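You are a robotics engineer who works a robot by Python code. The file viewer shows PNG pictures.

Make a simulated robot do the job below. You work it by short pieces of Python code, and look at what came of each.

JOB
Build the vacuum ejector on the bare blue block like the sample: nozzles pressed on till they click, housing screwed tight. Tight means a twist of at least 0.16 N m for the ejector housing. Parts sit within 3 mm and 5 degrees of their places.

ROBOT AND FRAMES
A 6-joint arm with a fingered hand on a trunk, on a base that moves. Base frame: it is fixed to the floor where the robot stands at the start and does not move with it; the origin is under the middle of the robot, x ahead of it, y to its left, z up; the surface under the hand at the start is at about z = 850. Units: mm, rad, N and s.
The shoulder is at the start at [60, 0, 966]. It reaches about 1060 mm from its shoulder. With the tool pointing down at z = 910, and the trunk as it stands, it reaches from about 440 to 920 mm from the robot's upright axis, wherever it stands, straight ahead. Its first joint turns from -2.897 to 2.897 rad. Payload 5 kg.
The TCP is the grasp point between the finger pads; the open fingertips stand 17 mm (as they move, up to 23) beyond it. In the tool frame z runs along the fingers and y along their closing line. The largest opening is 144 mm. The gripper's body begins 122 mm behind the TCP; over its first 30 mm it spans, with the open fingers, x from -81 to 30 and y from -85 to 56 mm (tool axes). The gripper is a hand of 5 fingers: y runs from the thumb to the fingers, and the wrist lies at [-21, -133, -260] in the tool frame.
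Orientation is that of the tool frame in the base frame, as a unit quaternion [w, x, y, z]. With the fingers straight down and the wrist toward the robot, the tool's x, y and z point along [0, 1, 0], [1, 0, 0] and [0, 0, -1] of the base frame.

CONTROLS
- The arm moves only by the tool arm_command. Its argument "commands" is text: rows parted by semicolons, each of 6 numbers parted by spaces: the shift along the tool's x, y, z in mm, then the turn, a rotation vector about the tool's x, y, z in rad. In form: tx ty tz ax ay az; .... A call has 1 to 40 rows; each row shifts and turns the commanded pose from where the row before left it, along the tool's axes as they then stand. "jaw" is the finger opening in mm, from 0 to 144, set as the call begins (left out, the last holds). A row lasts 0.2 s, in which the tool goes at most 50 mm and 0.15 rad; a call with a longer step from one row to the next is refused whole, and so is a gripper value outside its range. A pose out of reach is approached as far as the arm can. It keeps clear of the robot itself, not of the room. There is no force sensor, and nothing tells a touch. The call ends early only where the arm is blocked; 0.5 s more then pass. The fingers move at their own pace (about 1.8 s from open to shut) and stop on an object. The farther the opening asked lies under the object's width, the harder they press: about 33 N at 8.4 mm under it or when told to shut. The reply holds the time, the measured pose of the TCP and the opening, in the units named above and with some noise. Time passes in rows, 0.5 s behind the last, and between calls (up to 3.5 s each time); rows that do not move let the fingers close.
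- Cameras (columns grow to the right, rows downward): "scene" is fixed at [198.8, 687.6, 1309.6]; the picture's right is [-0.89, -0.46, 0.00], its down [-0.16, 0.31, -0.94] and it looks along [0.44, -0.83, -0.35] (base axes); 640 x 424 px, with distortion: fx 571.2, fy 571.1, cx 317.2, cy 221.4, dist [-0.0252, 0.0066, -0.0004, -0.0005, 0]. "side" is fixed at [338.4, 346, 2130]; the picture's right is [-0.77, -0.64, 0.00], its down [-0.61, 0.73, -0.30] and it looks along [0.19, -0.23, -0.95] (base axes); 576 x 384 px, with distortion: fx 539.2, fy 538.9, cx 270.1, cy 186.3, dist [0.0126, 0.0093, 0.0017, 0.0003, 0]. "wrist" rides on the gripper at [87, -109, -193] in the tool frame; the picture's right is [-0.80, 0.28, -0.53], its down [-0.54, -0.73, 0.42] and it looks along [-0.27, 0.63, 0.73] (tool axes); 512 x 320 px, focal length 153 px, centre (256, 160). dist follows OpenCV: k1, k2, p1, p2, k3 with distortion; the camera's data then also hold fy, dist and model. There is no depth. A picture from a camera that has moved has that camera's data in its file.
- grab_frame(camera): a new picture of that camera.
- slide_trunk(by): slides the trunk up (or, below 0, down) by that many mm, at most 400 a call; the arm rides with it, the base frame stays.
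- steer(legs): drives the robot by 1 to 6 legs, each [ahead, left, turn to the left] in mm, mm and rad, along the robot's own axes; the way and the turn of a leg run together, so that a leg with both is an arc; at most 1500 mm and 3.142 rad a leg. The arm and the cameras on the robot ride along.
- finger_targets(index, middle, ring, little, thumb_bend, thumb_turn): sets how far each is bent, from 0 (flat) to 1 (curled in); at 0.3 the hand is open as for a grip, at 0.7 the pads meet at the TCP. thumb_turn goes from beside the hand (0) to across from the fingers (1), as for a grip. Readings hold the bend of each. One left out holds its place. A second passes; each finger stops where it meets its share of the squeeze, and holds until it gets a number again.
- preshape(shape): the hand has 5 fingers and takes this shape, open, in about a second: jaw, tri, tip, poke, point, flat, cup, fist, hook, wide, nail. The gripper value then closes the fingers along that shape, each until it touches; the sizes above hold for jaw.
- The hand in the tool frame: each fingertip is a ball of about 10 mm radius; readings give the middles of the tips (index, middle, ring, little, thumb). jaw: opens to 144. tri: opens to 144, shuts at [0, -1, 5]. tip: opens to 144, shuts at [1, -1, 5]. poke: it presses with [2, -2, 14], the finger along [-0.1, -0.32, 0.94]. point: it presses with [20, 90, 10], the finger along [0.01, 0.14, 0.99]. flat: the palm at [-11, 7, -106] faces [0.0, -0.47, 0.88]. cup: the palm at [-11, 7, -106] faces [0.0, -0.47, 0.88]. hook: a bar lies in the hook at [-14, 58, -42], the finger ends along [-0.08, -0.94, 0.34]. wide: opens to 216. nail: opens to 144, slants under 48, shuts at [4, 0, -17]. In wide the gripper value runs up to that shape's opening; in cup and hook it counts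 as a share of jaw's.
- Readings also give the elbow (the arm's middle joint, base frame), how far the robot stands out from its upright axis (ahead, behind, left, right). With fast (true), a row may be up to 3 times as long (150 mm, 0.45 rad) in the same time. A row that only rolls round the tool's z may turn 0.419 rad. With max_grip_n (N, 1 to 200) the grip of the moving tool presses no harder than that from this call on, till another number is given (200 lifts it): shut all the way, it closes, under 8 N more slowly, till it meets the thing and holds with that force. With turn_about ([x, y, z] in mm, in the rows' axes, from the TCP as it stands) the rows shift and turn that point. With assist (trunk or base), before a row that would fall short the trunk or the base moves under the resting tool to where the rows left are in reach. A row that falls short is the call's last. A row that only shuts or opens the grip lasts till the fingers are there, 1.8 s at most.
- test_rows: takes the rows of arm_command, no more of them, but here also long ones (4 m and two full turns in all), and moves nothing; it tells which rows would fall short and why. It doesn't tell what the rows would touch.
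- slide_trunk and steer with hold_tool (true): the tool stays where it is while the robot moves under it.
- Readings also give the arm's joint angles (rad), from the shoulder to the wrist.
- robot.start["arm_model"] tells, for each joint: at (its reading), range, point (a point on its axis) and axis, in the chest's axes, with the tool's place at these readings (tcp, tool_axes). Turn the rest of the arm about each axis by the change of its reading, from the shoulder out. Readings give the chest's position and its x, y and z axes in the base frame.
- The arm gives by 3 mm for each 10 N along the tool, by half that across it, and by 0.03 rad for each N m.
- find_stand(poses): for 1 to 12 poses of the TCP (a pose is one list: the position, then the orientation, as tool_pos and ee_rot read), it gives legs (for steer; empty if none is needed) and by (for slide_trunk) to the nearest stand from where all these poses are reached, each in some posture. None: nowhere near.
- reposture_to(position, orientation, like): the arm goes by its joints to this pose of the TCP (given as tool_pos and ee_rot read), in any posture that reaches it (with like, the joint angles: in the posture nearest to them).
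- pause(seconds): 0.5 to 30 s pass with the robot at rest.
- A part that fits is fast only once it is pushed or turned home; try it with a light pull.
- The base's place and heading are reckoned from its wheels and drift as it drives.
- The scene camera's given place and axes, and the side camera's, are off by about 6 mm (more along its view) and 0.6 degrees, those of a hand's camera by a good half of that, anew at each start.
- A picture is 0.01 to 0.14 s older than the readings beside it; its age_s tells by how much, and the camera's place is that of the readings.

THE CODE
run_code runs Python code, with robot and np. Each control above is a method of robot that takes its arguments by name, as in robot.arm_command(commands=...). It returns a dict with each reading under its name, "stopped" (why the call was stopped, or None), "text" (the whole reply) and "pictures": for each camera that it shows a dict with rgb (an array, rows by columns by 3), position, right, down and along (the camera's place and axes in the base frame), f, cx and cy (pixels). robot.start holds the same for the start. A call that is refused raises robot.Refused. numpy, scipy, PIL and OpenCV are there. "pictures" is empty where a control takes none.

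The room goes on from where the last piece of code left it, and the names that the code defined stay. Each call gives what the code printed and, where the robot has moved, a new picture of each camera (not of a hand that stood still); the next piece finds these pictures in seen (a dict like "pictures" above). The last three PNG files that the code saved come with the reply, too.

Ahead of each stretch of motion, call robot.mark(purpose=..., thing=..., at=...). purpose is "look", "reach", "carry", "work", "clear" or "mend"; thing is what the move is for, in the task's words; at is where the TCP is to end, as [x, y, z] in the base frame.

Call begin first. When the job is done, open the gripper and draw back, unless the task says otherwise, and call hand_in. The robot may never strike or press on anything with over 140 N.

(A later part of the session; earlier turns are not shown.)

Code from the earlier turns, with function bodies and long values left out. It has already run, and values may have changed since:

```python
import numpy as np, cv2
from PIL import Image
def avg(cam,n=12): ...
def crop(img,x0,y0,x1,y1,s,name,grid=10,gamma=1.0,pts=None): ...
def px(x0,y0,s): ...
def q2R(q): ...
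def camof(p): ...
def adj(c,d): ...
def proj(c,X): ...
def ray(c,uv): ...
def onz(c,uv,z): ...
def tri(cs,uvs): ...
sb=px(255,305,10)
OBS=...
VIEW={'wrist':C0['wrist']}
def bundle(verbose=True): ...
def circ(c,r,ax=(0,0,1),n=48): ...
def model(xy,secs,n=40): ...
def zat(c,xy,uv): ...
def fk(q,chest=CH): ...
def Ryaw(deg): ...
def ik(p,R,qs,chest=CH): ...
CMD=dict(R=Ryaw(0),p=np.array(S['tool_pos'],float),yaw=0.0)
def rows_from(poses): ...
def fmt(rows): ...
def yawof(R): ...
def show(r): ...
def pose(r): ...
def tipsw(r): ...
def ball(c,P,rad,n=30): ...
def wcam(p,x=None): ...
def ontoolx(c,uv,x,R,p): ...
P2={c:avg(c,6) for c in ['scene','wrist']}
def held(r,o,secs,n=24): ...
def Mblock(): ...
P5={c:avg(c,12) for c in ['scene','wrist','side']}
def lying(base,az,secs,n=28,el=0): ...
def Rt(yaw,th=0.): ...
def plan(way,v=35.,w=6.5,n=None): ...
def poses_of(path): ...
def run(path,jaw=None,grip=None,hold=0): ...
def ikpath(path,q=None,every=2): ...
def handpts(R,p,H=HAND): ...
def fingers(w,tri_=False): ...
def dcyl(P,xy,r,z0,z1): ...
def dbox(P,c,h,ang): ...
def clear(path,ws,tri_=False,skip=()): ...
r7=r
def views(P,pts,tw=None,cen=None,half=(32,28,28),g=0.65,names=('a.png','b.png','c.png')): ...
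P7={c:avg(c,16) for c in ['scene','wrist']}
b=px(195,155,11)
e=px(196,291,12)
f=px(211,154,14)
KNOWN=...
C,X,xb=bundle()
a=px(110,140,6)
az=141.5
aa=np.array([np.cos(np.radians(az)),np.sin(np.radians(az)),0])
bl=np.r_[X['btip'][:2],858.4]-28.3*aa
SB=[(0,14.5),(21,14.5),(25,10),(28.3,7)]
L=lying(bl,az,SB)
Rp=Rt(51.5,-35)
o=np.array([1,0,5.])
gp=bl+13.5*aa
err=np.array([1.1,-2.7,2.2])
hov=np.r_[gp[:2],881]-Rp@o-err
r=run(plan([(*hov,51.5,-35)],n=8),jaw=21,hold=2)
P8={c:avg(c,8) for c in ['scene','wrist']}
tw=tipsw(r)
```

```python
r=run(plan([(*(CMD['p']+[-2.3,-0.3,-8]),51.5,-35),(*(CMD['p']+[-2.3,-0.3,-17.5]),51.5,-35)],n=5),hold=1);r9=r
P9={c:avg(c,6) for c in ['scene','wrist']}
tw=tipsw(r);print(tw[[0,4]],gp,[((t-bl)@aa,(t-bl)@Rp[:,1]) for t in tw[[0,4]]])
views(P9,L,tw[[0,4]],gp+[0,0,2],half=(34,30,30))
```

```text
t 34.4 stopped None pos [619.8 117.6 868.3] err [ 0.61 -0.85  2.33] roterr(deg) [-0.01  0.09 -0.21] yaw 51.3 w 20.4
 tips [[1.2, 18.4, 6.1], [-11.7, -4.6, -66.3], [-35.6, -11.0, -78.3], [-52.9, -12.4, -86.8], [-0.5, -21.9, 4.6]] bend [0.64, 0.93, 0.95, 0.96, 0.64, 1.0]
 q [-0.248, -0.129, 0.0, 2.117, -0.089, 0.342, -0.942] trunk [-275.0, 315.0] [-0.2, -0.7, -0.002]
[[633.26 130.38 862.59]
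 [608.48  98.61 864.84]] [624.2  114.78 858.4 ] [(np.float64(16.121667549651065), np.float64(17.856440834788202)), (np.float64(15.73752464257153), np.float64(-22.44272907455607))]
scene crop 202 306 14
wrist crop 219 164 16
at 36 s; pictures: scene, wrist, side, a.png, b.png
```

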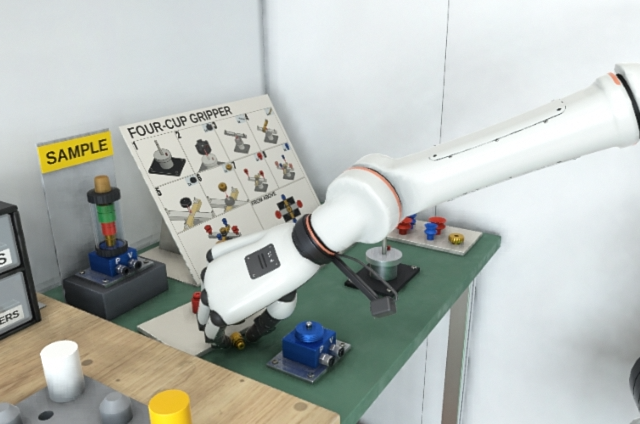

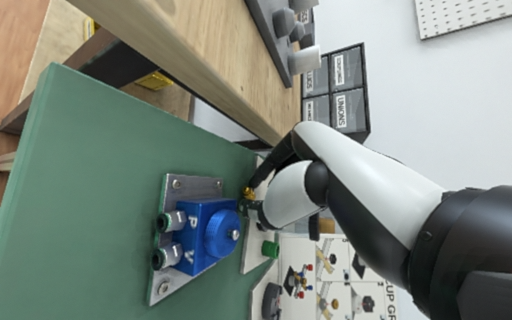

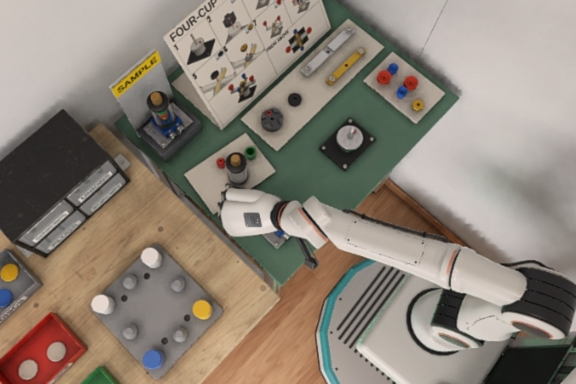

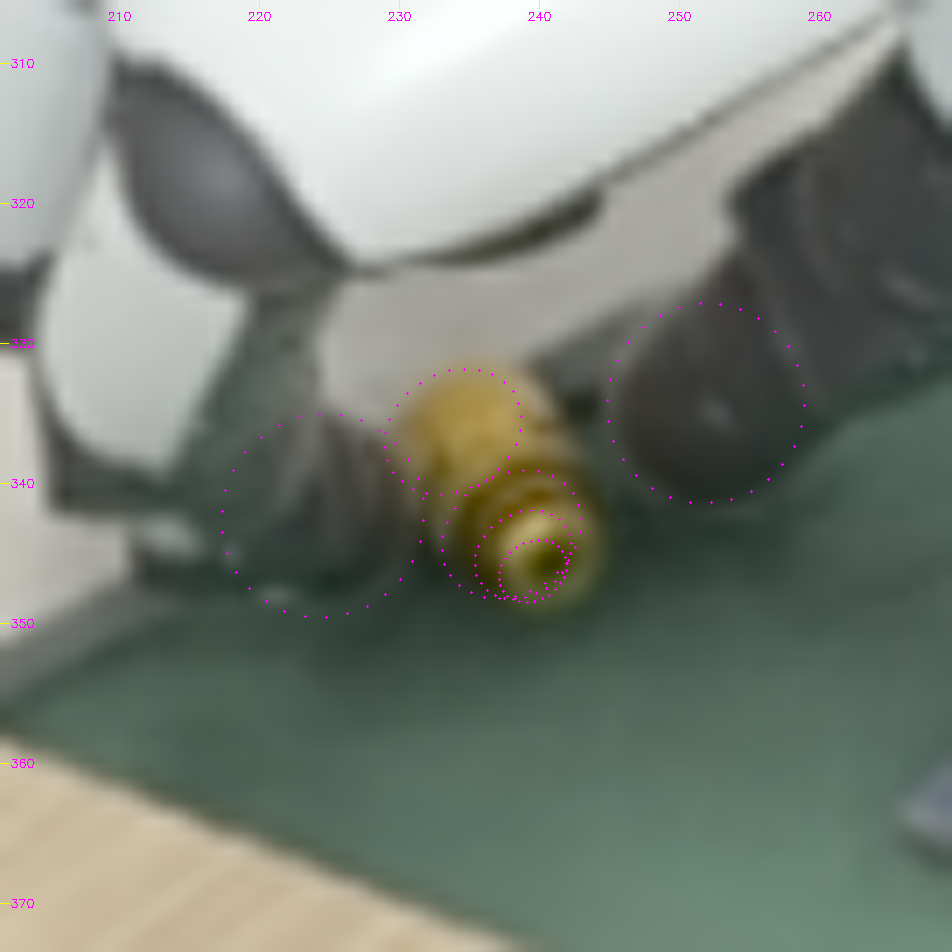

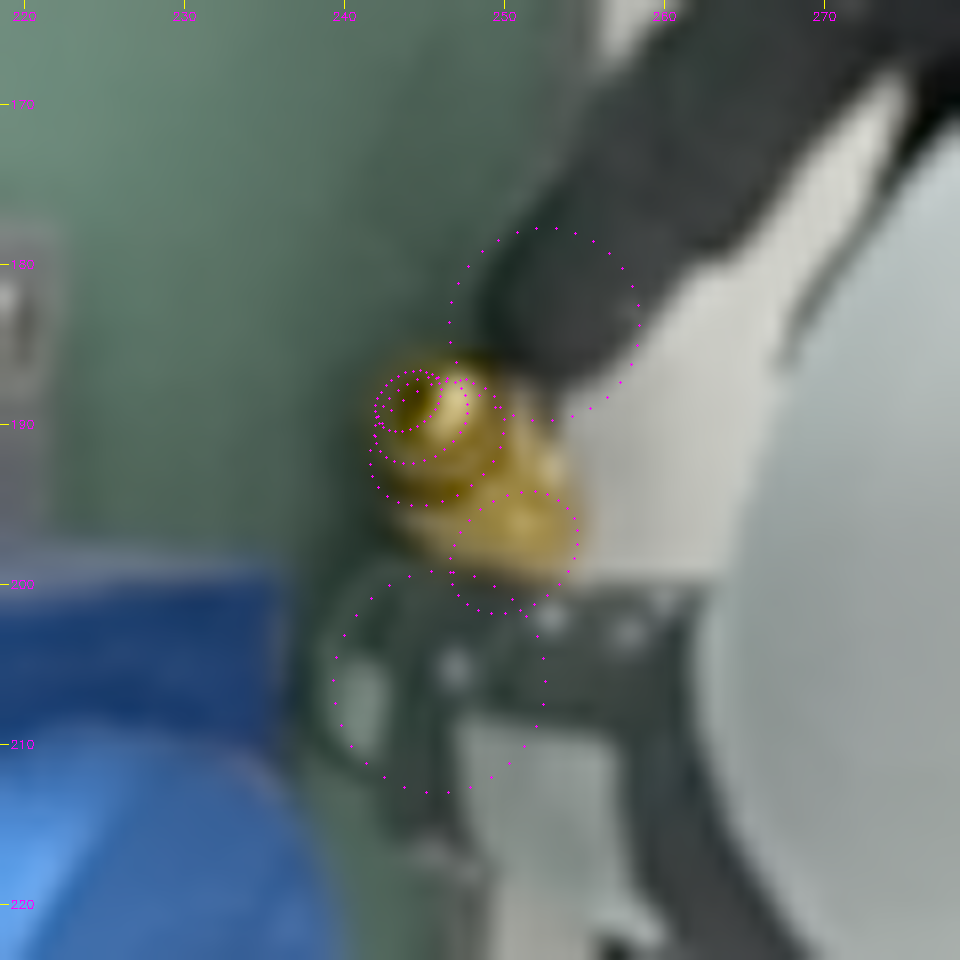

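```python
r=run([(*(CMD['p']-1.5*aa+[0,0,-2.0]),51.5,-35)],hold=1);r9=r
P9={c:avg(c,6) for c in ['scene','wrist']}
tw=tipsw(r);print(tw[[0,4]],gp,[((t-bl)@aa,(t-bl)@Rp[:,1]) for t in tw[[0,4]]])
views(P9,L,tw[[0,4]],gp+[0,0,2],half=(34,30,30))
```

```text
t 36.3 stopped None pos [620.5 117.5 866.1] err [ 0.13 -0.02  2.13] roterr(deg) [-0.01  0.09 -0.21] yaw 51.3 w 22.0
 tips [[1.3, 20.5, 4.9], [-11.7, -4.6, -66.3], [-35.6, -11.0, -78.3], [-52.9, -12.4, -86.8], [-2.1, -21.7, 4.1]] bend [0.64, 0.93, 0.95, 0.96, 0.64, 1.0]
 q [-0.246, -0.126, 0.0, 2.114, -0.082, 0.34, -0.949] trunk [-275.0, 315.0] [-0.2, -0.7, -0.002]
[[634.68 132.4  861.32]
 [610.1   98.02 863.97]] [624.2  114.78 858.4 ] [(np.float64(16.272873093754942), np.float64(20.317858395683544)), (np.float64(14.101317315055505), np.float64(-21.887545765786804))]
scene crop 202 306 14
wrist crop 220 162 16
at 36 s; pictures: scene, wrist, side, a.png, b.png
```

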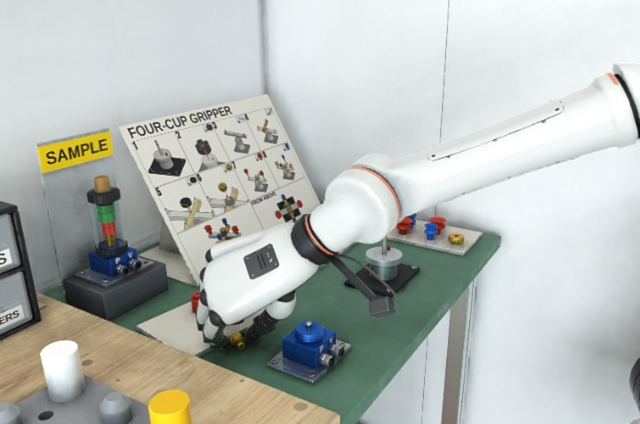

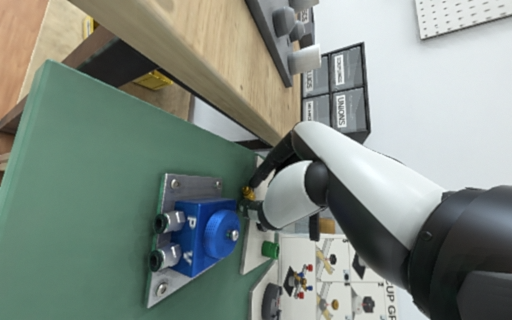

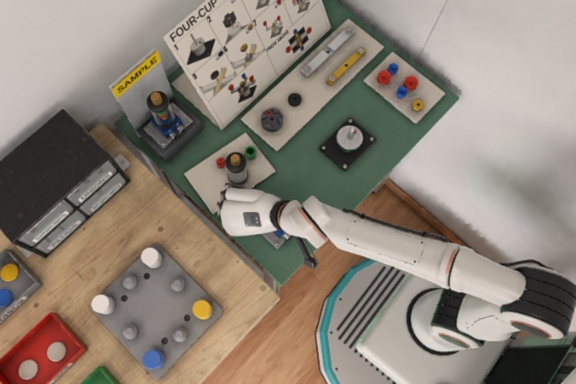

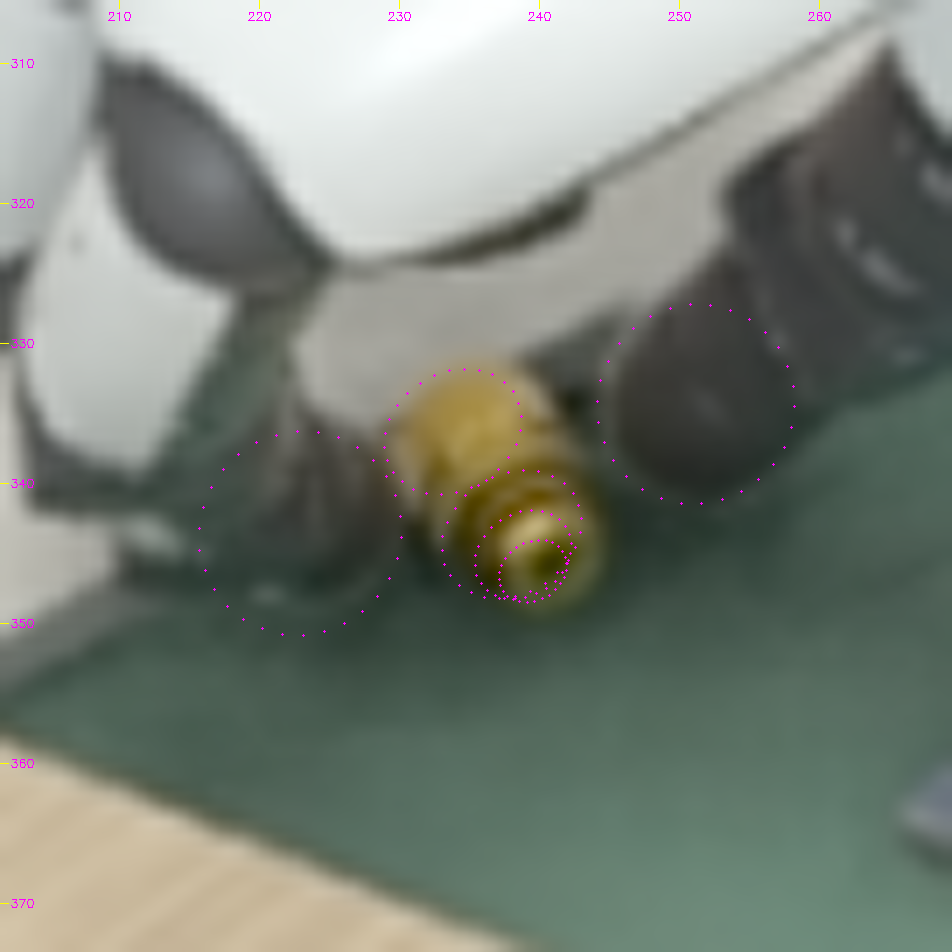

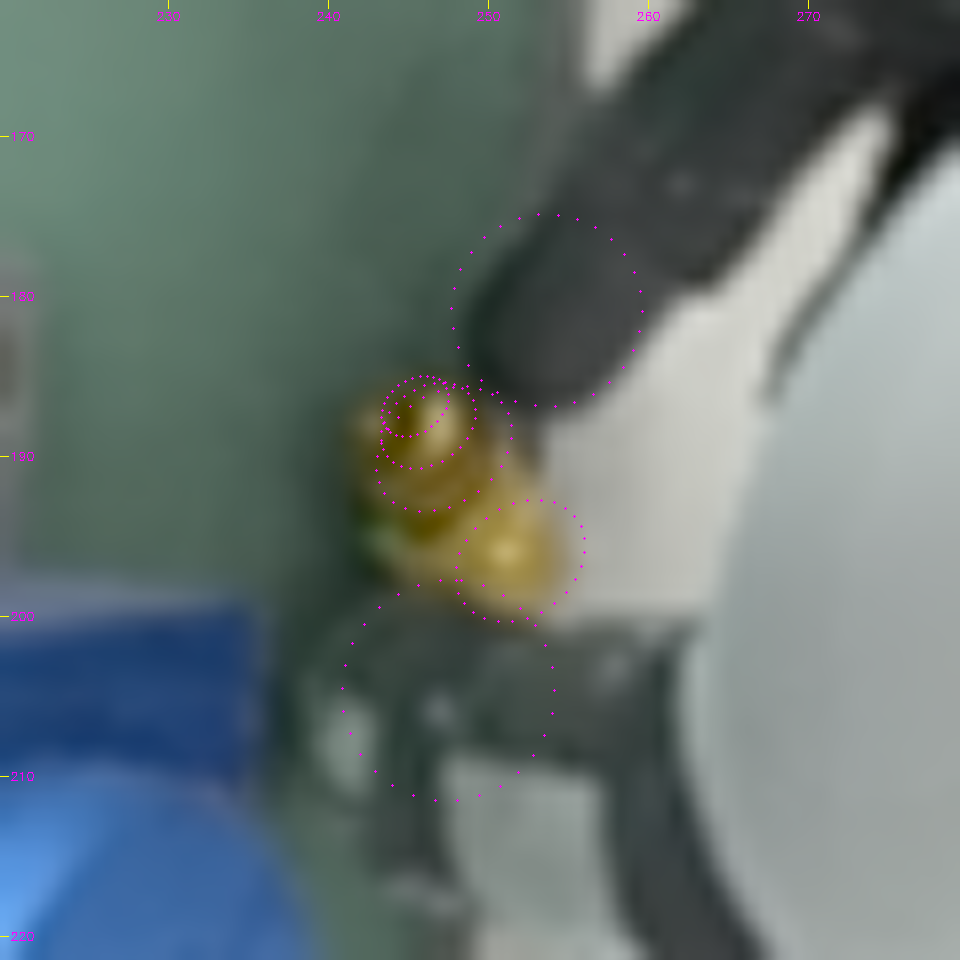

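```python
r=run([],jaw=0,grip=5,hold=5);r10=r
P10={c:avg(c,4) for c in ['scene','wrist']}
tw=tipsw(r);print(tw[[0,4]],gp,[((t-bl)@aa,(t-bl)@Rp[:,1]) for t in tw[[0,4]]])
views(P10,L,tw[[0,4]],gp+[0,0,2],half=(34,30,30))
```

```text
t 37.8 stopped None pos [620.9 115.9 868. ] err [ 0.53 -1.62  4.03] roterr(deg) [ 0.12 -0.19 -0.13] yaw 51.4 w 8.7
 tips [[0.7, 15.6, 5.8], [-12.1, -5.5, -75.9], [-34.7, -10.2, -86.5], [-51.8, -9.6, -94.6], [-0.2, -14.8, 3.5]] bend [0.65, 0.97, 0.99, 1.0, 0.67, 1.0]
 q [-0.244, -0.126, 0.0, 2.114, -0.075, 0.335, -0.953] trunk [-275.0, 315.0] [-0.2, -0.7, -0.002]
[[632.81 126.38 862.91]
 [613.37 102.99 865.2 ]] [624.2  114.78 858.4 ] [(np.float64(13.986688925697255), np.float64(14.439717277777257)), (np.float64(14.638490458378072), np.float64(-15.967631223612164))]
scene crop 202 306 14
wrist crop 219 163 16
at 38 s; pictures: scene, wrist, side, a.png, b.png
```

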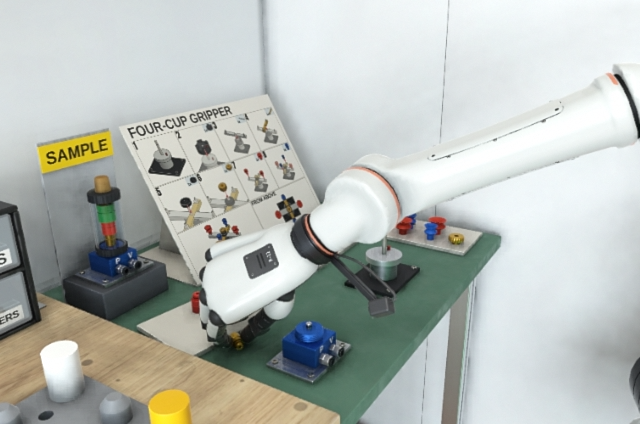

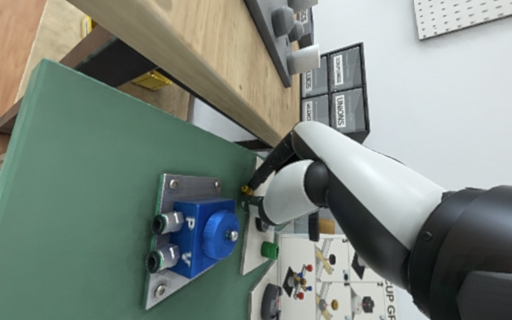

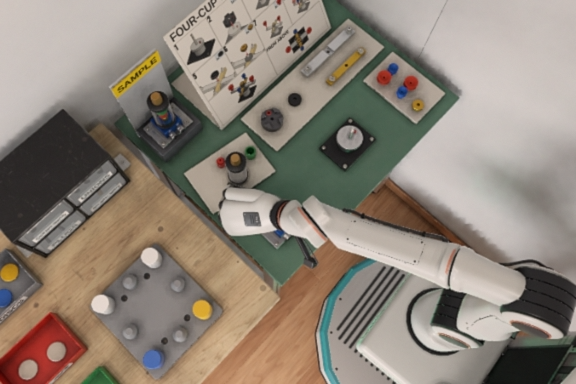

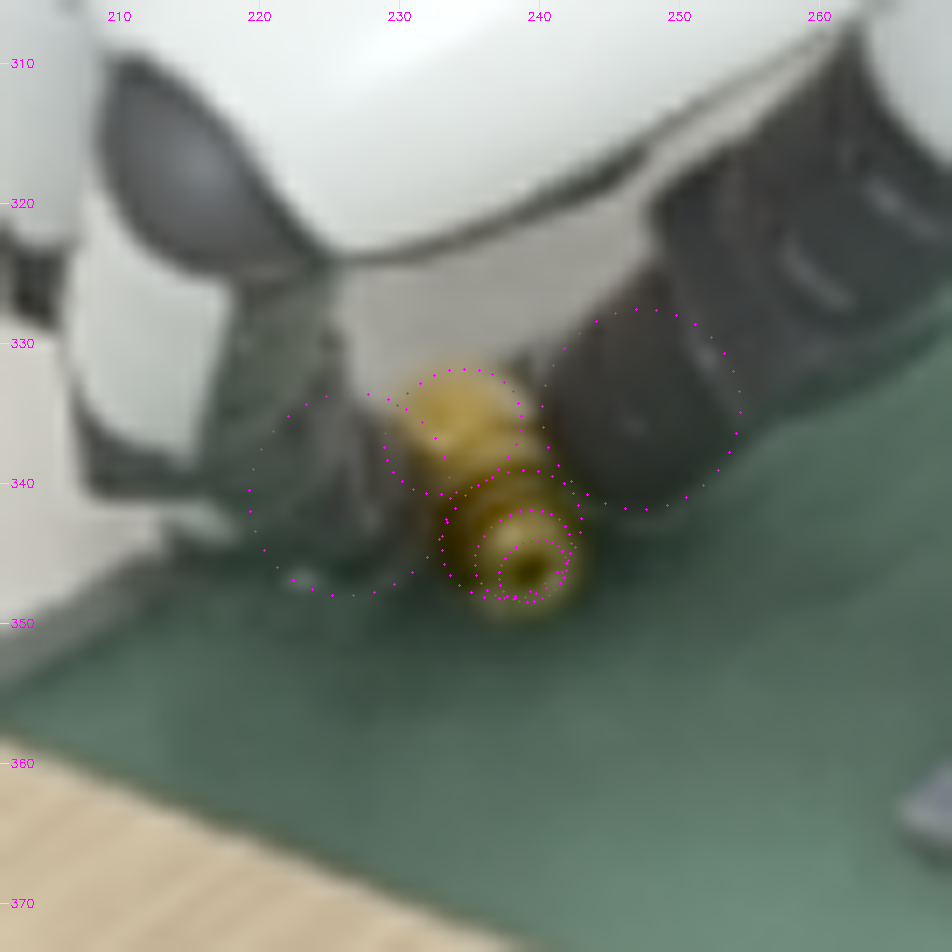

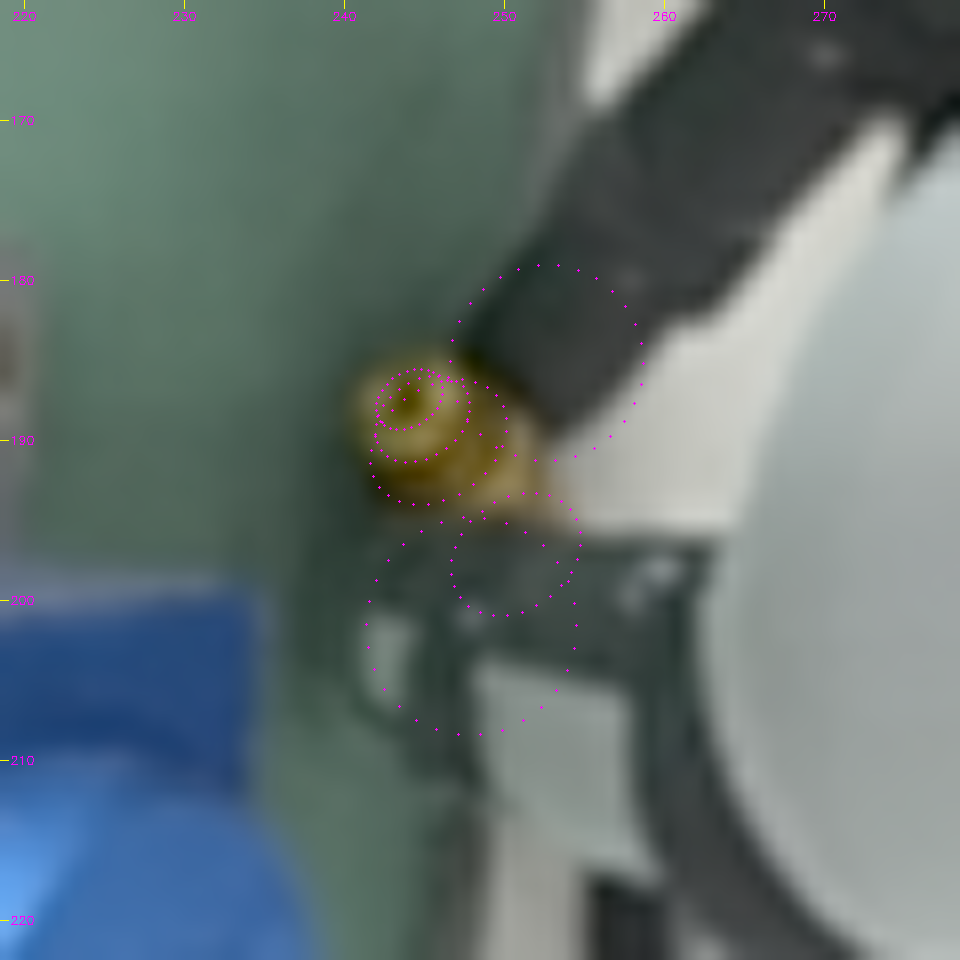

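```python
p=CMD['p'].copy()
r=run([(*(p+[0,0,dz]),51.5,-35) for dz in (3,8,13,16)],hold=2);r11=r
P11={c:avg(c,4) for c in ['scene','wrist']}
tw=tipsw(r);print(tw[[0,4]])
R10,p10=pose(r10);ob=R10.T@(bl+[0,0,0.3]-p10);oa=R10.T@aa;print(ob,oa)
def held(r,ob,oa,secs,n=24):
    R,p=pose(r);return np.concatenate([circ(p+R@(ob+oa*z),d/2,R@oa,n) for z,d in secs])
SB=[(0,15),(20.5,15),(25,10),(28.3,6)]
views(P11,held(r,ob,oa,SB),tw[[0,4]],gp+[0,0,12],half=(34,30,30))
```

```text
t 39.2 stopped None pos [621.1 114.7 881.2] err [ 0.73 -2.82  1.23] roterr(deg) [-0.01  0.09 -0.21] yaw 51.3 w 7.4
 tips [[0.5, 14.5, 7.1], [-12.1, -5.5, -75.9], [-36.1, -8.4, -87.1], [-51.8, -9.6, -94.6], [0.7, -15.9, 4.0]] bend [0.65, 0.97, 0.99, 1.0, 0.68, 1.0]
 q [-0.243, -0.136, 0.0, 2.089, -0.087, 0.386, -0.969] trunk [-275.0, 315.0] [-0.2, -0.7, -0.002]
[[633.02 123.72 875.08]
 [612.49 101.22 877.54]]
[-8.39  1.18 17.26] [ 0.82 -0.   -0.57]
scene crop 202 300 14
wrist crop 217 162 16
at 39 s; pictures: scene, wrist, side, a.png, b.png
```

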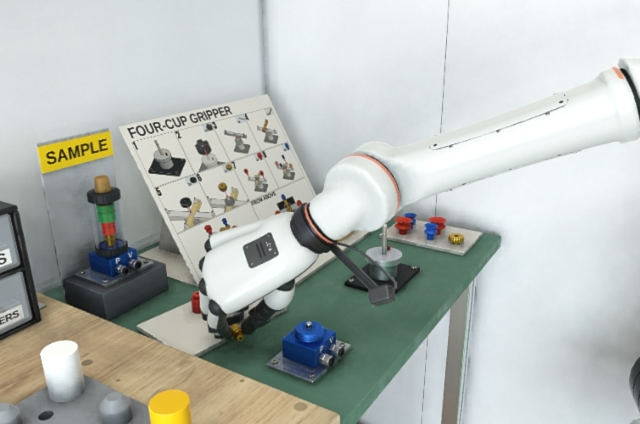

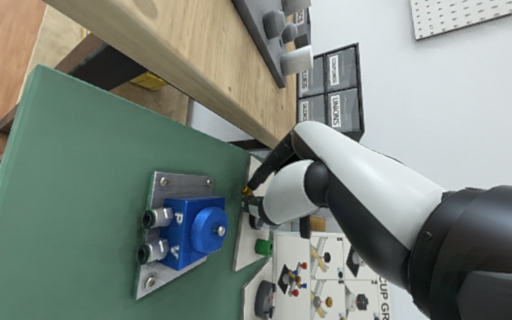

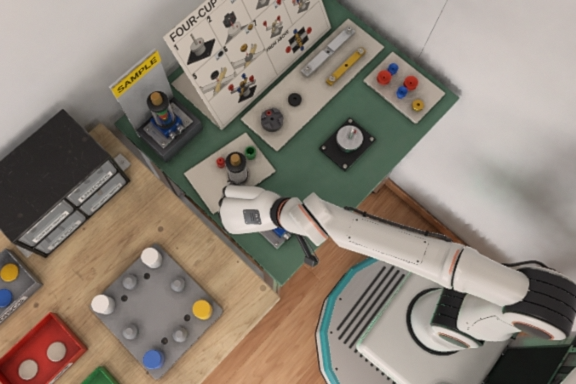

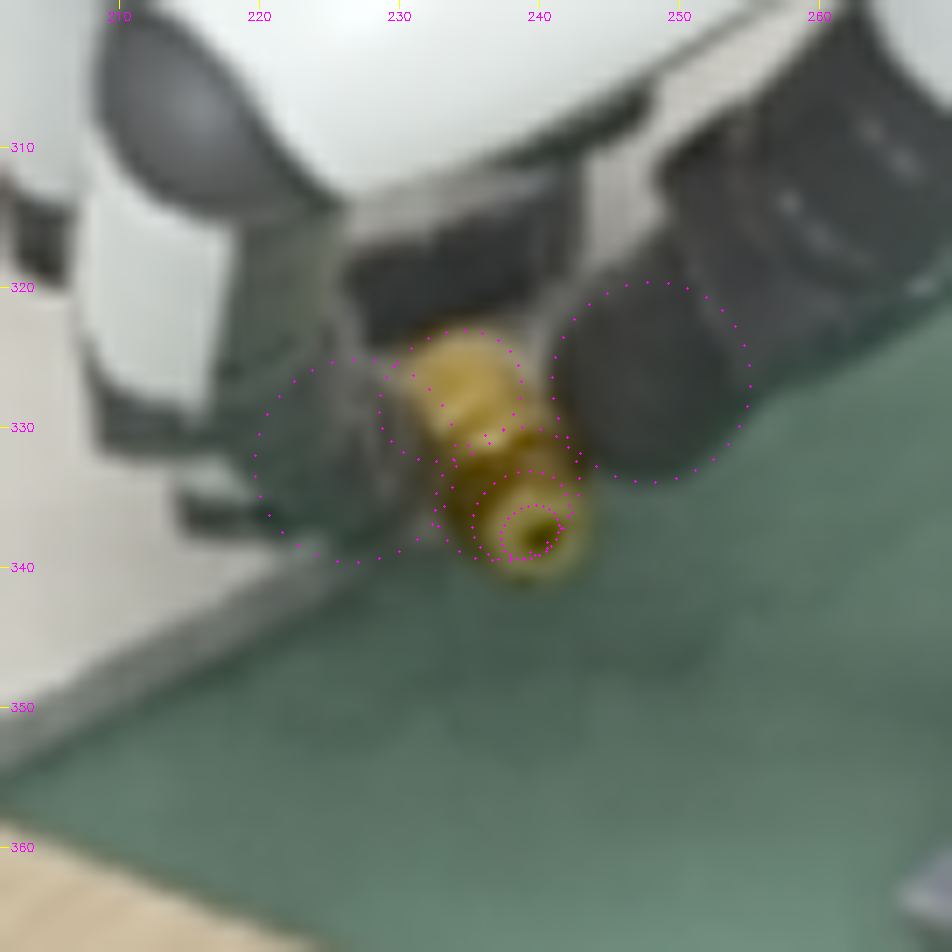

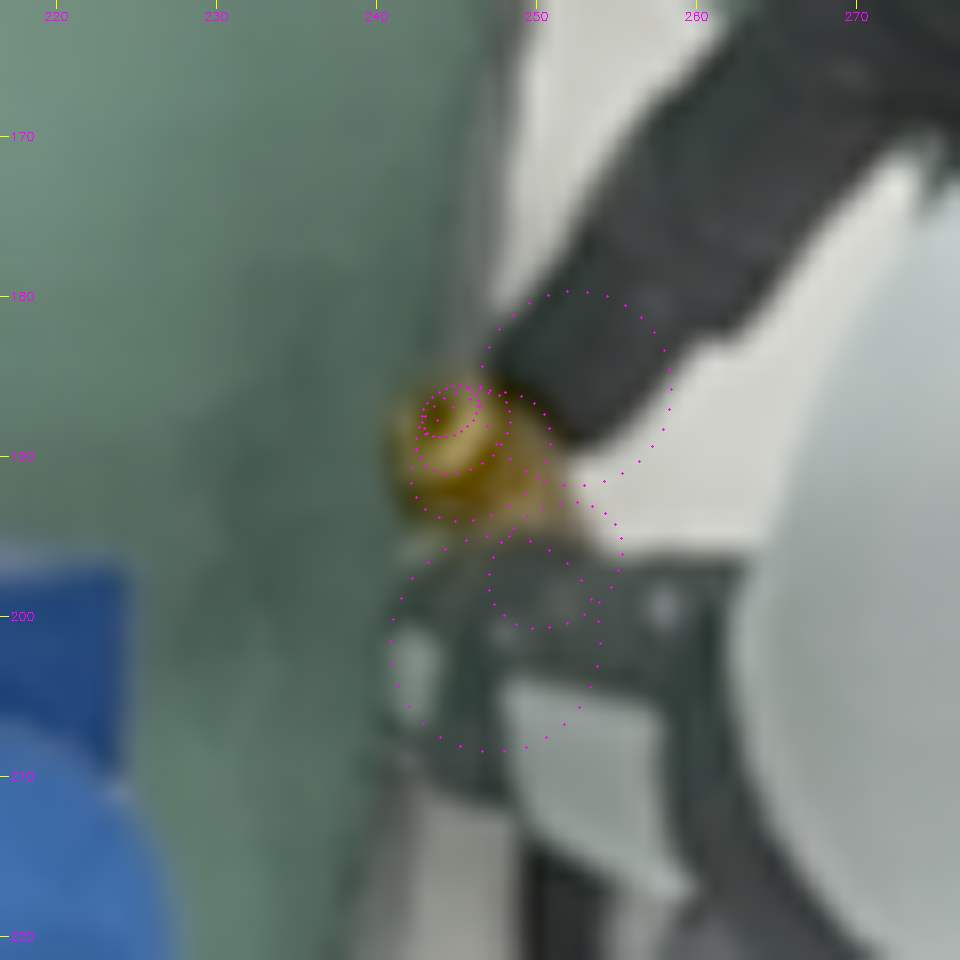

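```python
r=robot.pause(seconds=2.5);show(r);r12=r
P12={c:avg(c,4) for c in ['scene','wrist']}
def side2(Ps,cam,box,s,name,g=0.65):
    Image.fromarray(np.hstack([crop(P[cam]['rgb'],*box,s,None,gamma=g,grid=5) for P in Ps])).save(name)
side2([P11,P12],'wrist',(232,175,266,209),18,'a.png')
side2([P11,P12],'scene',(220,314,256,350),17,'b.png')
```

```text
t 41.7 stopped None pos [621.1 114.7 881. ] err [ 0.73 -2.82  1.03] roterr(deg) [-0.06  0.15  0.03] yaw 51.5 w 7.4
 tips [[0.5, 14.5, 7.1], [-12.1, -5.5, -75.9], [-36.1, -8.4, -87.1], [-51.8, -9.6, -94.6], [0.7, -15.9, 4.0]] bend [0.65, 0.97, 0.99, 1.0, 0.68, 1.0]
 q [-0.243, -0.136, 0.0, 2.089, -0.086, 0.384, -0.969] trunk [-275.0, 315.0] [-0.2, -0.7, -0.002]
at 42 s; pictures: scene, wrist, side, a.png, b.png
```

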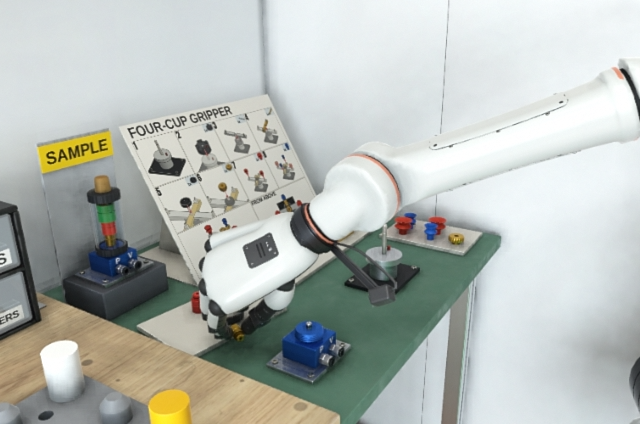

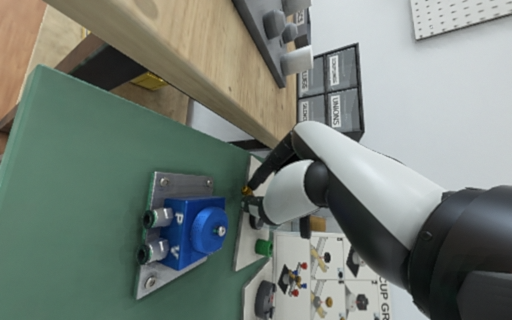

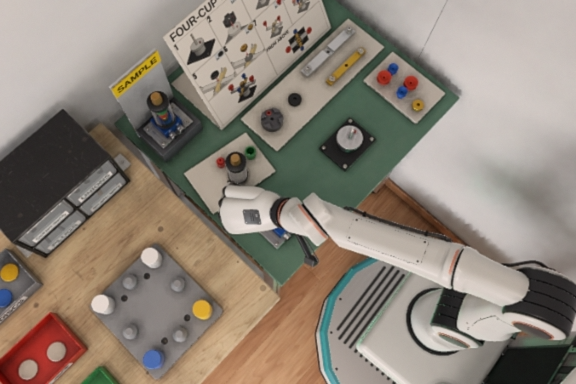

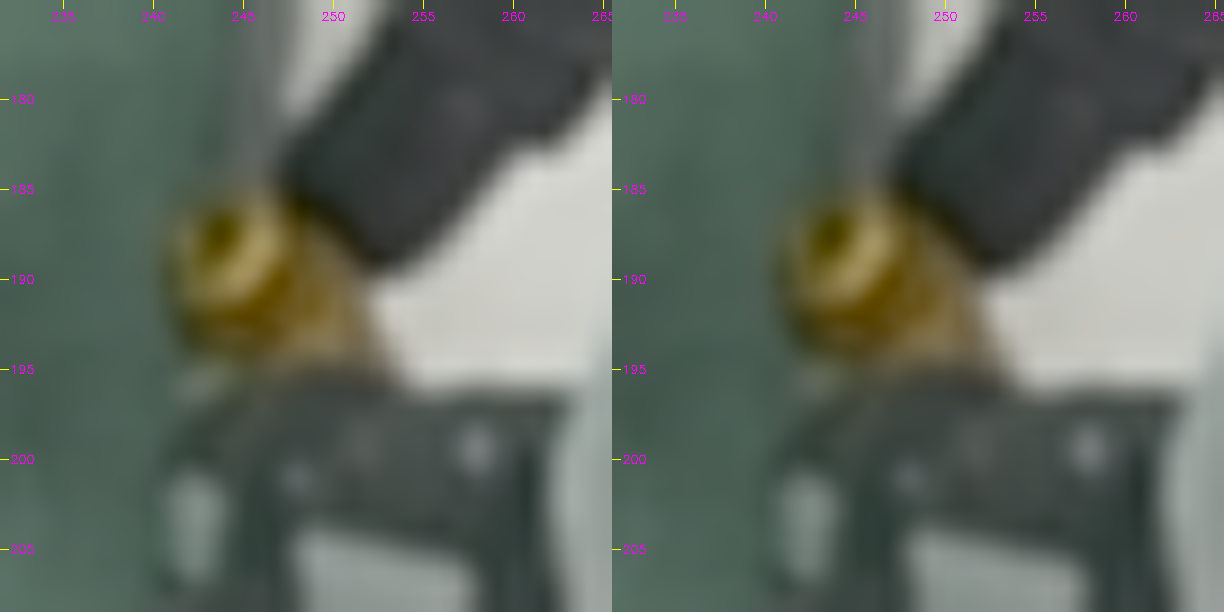

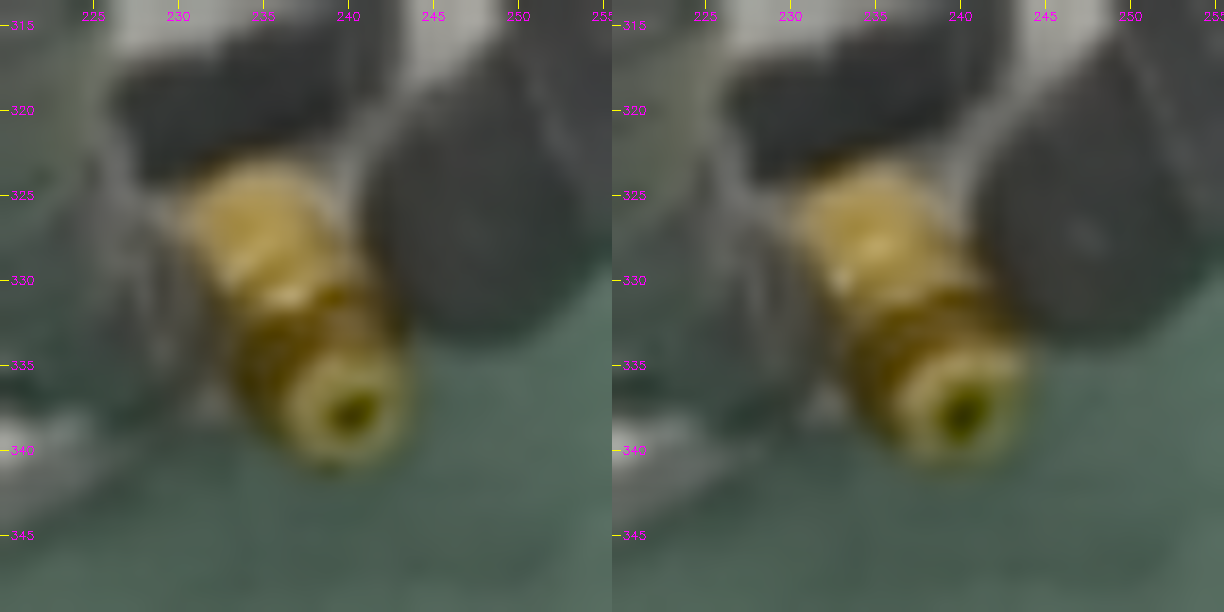

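```python
ob=ob+np.array([0.3,-0.3,0.6])
SP=X['spig'].copy()
Ri=Rt(10,55);print(Ri@oa)
tg=SP+[0,0,7]-Ri@ob;print(tg)
p=CMD['p']
path=plan([(p[0]-3,p[1]+2,915,51,-29),(575,112,950,38,5),(535,100,952,18,42),(*(tg-[0,-1.5,1]),10,55)],v=22,w=5.5);print(len(path))
clear(path,10);clear([(*(tg-[0,0,15.5]),10,55)],10)
CHn=np.array(r['chest position']);print(CHn)
print(robot.test_rows(commands=fmt(rows_from(poses_of(path))))['text'])
```

```text
[-0. -0.  1.]
[519.9   83.27 928.62]
21
{'housing': (24.1, 10, (-60, 30, -66)), 'block': (13.8, 20, (0, -15, 4)), 'table': (18.9, 0, (4, 15, 5)), 'tray': (16.4, 0, (4, 15, 5)), 'wood': (32.1, 0, (7, 55, -45))}
{'block': (3.6, 0, (4, 15, 5)), 'table': (38.8, 0, (-60, 30, -66))}
[  0.2   1.1 868. ]
every row is in reach
fingertips at the last pose, as now bent (base frame): [[534.0, 92.0, 924.0], [528.0, 15.0, 961.0], [529.0, -8.0, 948.0], [529.0, -24.0, 940.0], [504.0, 84.0, 925.0]]
at 42 s; pictures: scene, wrist, side
```

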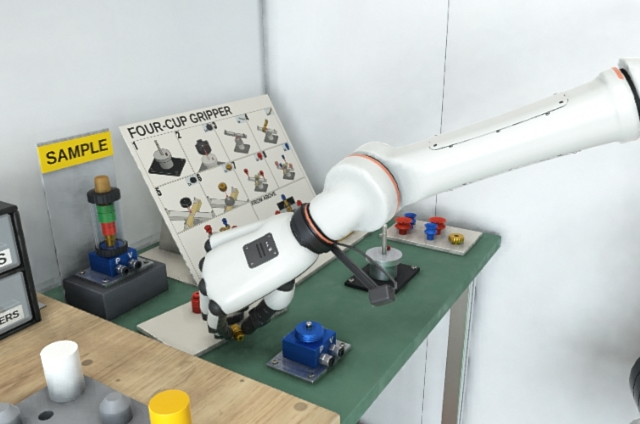

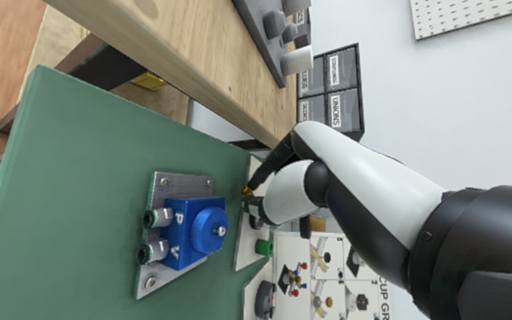

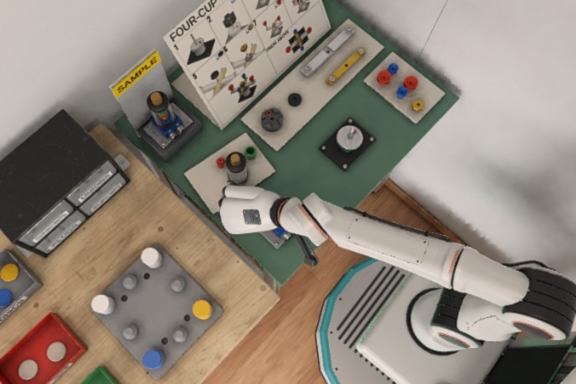

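```python
robot.mark(purpose='carry',thing='brass nozzle',at=tg.tolist())
r=run(path,hold=2);r13=r
P13={c:avg(c,8) for c in ['scene','wrist','side']}
def Mblock(): return model(SP,[(SP[2],5),(SP[2]-8,39)])
views(P13,np.concatenate([held(r,ob,oa,SB),Mblock()]),None,SP+[0,0,14],half=(26,26,20))
R,p=pose(r);print(p+R@ob,R@oa,SP)
```

```text
t 47.4 stopped None pos [521.1  83.2 927.6] err [ 1.2  -1.57 -0.02] roterr(deg) [-0.17  0.15  0.05] yaw 10.1 w 9.1
 tips [[0.9, 15.3, 6.0], [-12.1, -5.5, -75.9], [-35.5, -8.6, -87.4], [-51.6, -10.0, -95.4], [1.0, -16.3, 4.3]] bend [0.66, 0.97, 0.99, 1.0, 0.68, 1.0]
 q [0.414, -0.045, 0.0, 2.115, 0.785, 1.449, -1.211] trunk [-275.0, 315.0] [-0.2, -0.7, -0.002]
scene crop 282 288 18
wrist crop 221 169 18
side crop 260 197 24
[520.18  93.14 910.71] [0. 0. 1.] [519.03  93.25 904.76]
at 47 s; pictures: scene, wrist, side, a.png, b.png, c.png
```

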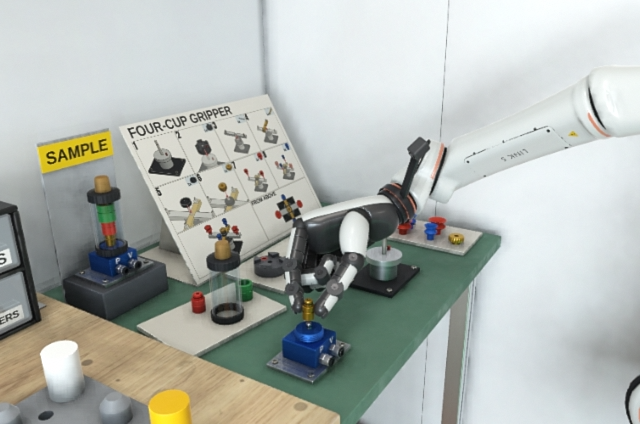

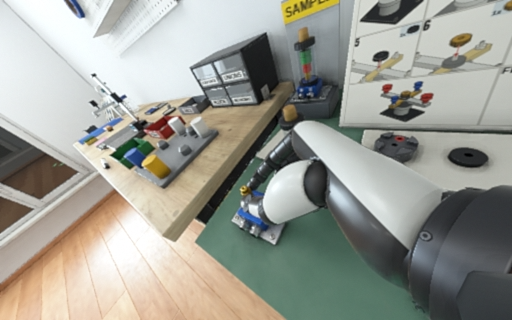

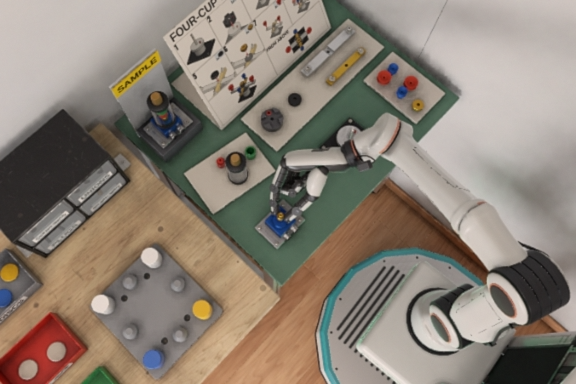

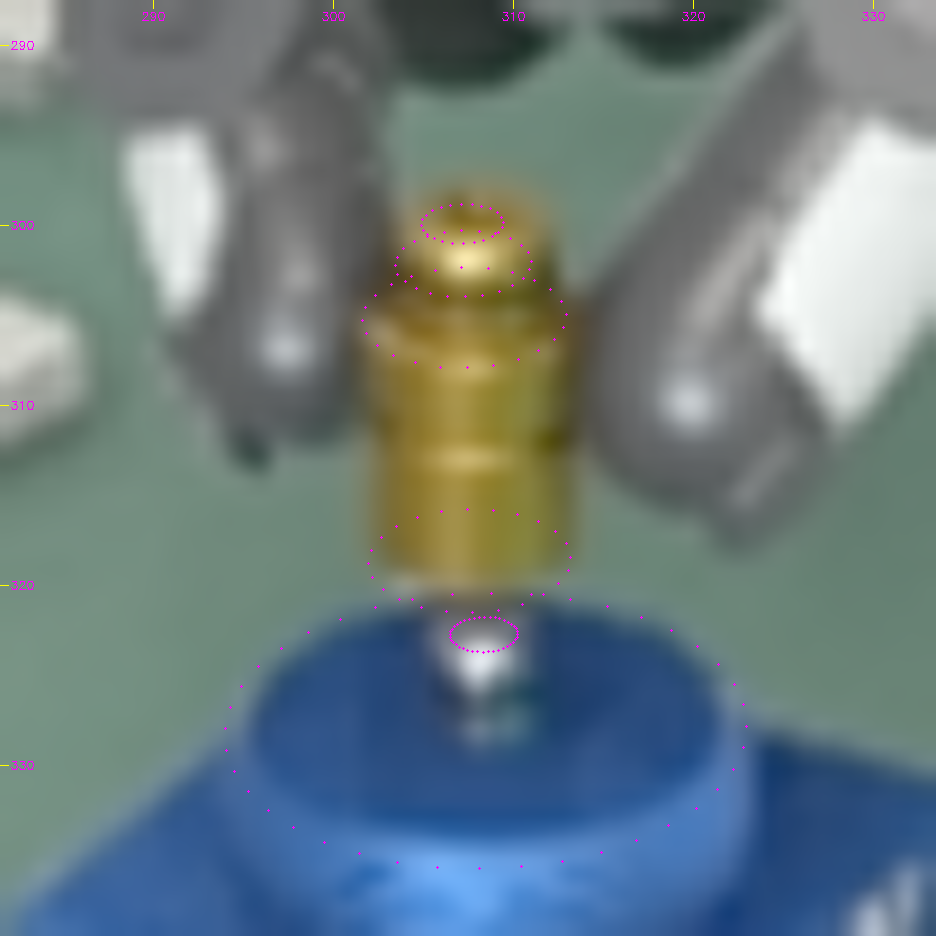

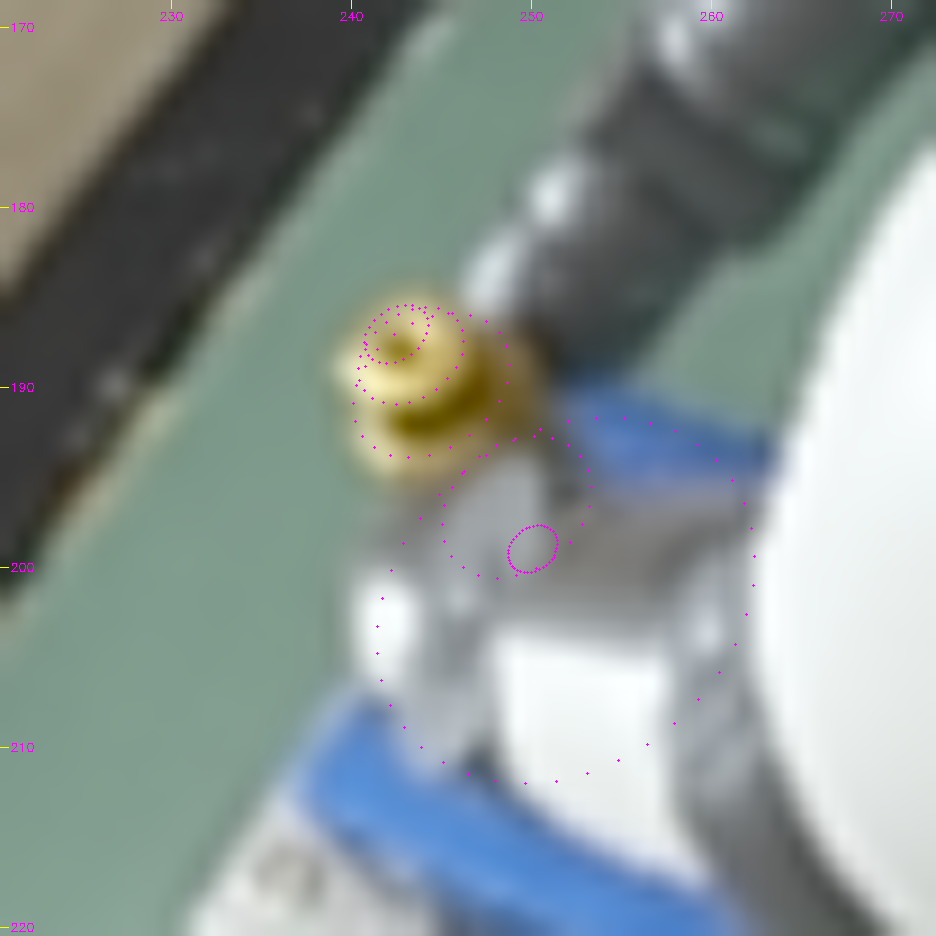

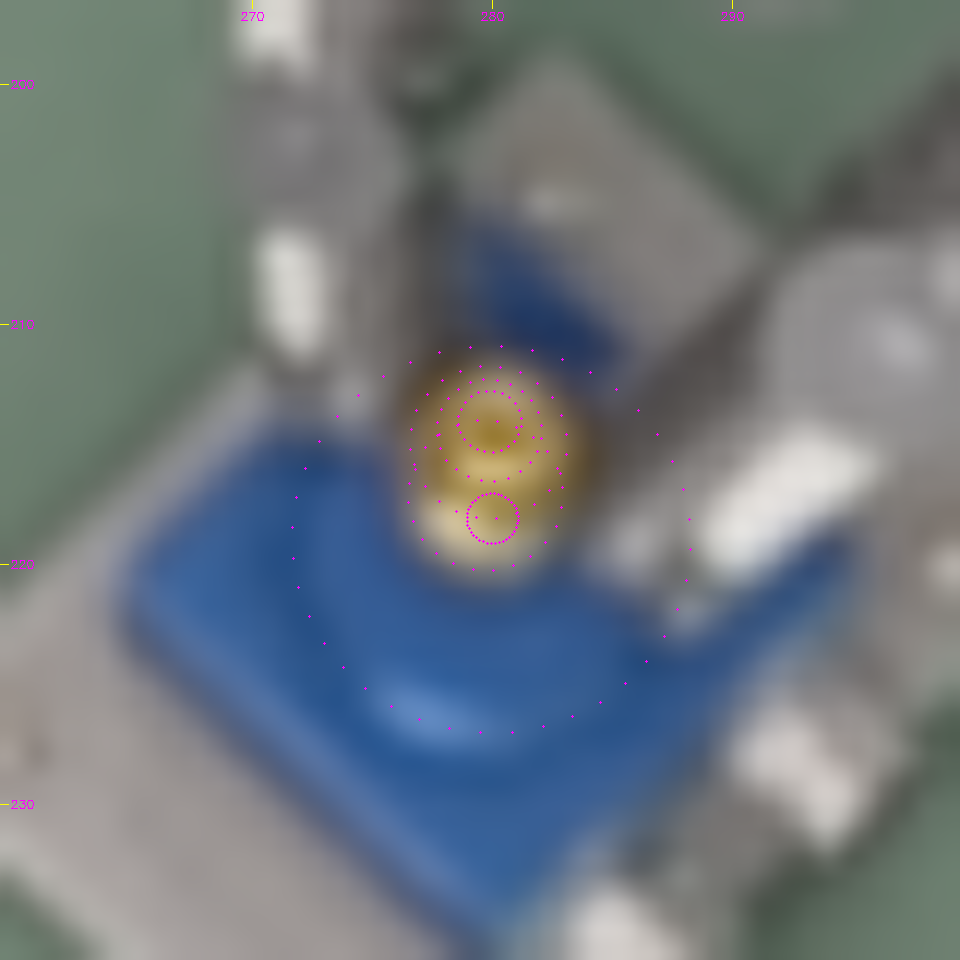

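```python
cw=wcam(P13['wrist'])
uv=[px(282,288,18)(468,218),px(221,169,18)(397,352),px(260,197,24)(492,434)]
cs=[C['scene'],cw,C['side']]
T=tri(cs,uv);print(T,[proj(c,T)-u for c,u in zip(cs,uv)],tri(cs[::2],uv[::2]),tri(cs[:2],uv[:2]))
Y=cv2.cvtColor(P13['scene']['rgb'].astype(np.float32),cv2.COLOR_RGB2YCrCb)
np.set_printoptions(linewidth=220)
print(np.arange(299,318))
for v in (313,315,317,318,319,320,321,322,323,324,325): print(v,Y[v,299:318,0].round().astype(int))
print(proj(C['scene'],np.array([SP,SP+[0,0,10],SP+[0,0,35],SP-[0,0,8]])))
```

```text
[519.34  93.2  938.71] [array([0.23, 0.64]), array([-0.28, -0.47]), array([ 0.17, -0.27])] [519.04  94.28 940.26] [519.39  92.53 938.85]
[299 300 301 302 303 304 305 306 307 308 309 310 311 312 313 314 315 316 317]
313 [ 82  84  87  82  70  76  94 121 145 141 119  97  75  56  55  66  54  51  57]
315 [ 87  87  87  79  70  73  82  97 104  91  84  85  83  68  63  81  83  74  61]
317 [ 87  86  86  78  68  71  82  98 105  92  84  84  84  71  67  82  84  85  85]
318 [ 86  86  85  79  68  69  81  98 105  91  84  85  84  71  69  83  84  85  85]
319 [ 87  85  85  83  76  77  83  98 104  90  83  84  84  76  78  84  84  85  85]
320 [ 85  85  83  85  92 108  98  96  99  88  81  79  83  85  87  86  86  87  86]
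321 [85 84 80 77 74 73 62 57 60 59 57 53 50 52 66 70 76 82 84]
322 [80 70 59 51 41 36 39 61 68 65 64 67 47 31 36 37 43 56 62]
323 [ 63  47  40  36  32  30  43  76  93 123 112  73  46  30  30  31  32  36  39]
324 [ 45  40  40  36  35  35  39  68 130 212 179  98  48  30  31  32  33  34  36]
325 [ 40  40  40  36  35  34  35  42  91 171 114  72  43  29  29  31  32  34  36]
[[308.39 322.75]
 [308.26 316.23]
 [307.94 299.64]
 [308.49 327.93]]
at 47 s; pictures: none, as the robot has not moved
```

```python
R,p=pose(r13);ob=R.T@(np.array([519.5,93.4,910.6])-p);print(ob)
robot.mark(purpose='work',thing='brass nozzle onto the spigot',at=(CMD['p']+[0,0,-16]).tolist())
p=CMD['p'].copy()
r=run([(*(p+[-0.5,-0.1,dz]),10,55) for dz in (-2,-4.5,-6.5)],hold=1);r14=r
P14={c:avg(c,6) for c in ['scene','wrist','side']}
views(P14,np.concatenate([held(r,ob,oa,SB),Mblock()]),None,SP+[0,0,12],half=(26,26,20))
R,p=pose(r);print(p+R@ob,R@oa,SP)
```

```text
[-7.96  0.26 18.23]
t 48.3 stopped None pos [521.2  83.5 921. ] err [ 1.8  -1.17 -0.12] roterr(deg) [-0.07  0.19  0.16] yaw 10.2 w 9.1
 tips [[0.9, 15.3, 6.0], [-12.1, -5.5, -75.9], [-35.5, -8.6, -87.4], [-51.6, -10.0, -95.4], [1.0, -16.3, 4.3]] bend [0.66, 0.97, 0.99, 1.0, 0.68, 1.0]
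 q [0.415, -0.038, 0.0, 2.124, 0.792, 1.443, -1.225] trunk [-275.0, 315.0] [-0.2, -0.7, -0.002]
scene crop 282 289 18
wrist crop 221 167 18
side crop 260 197 24
[519.57  93.73 904.02] [ 0. -0.  1.] [519.03  93.25 904.76]
at 48 s; pictures: scene, wrist, side, a.png, b.png, c.png
```

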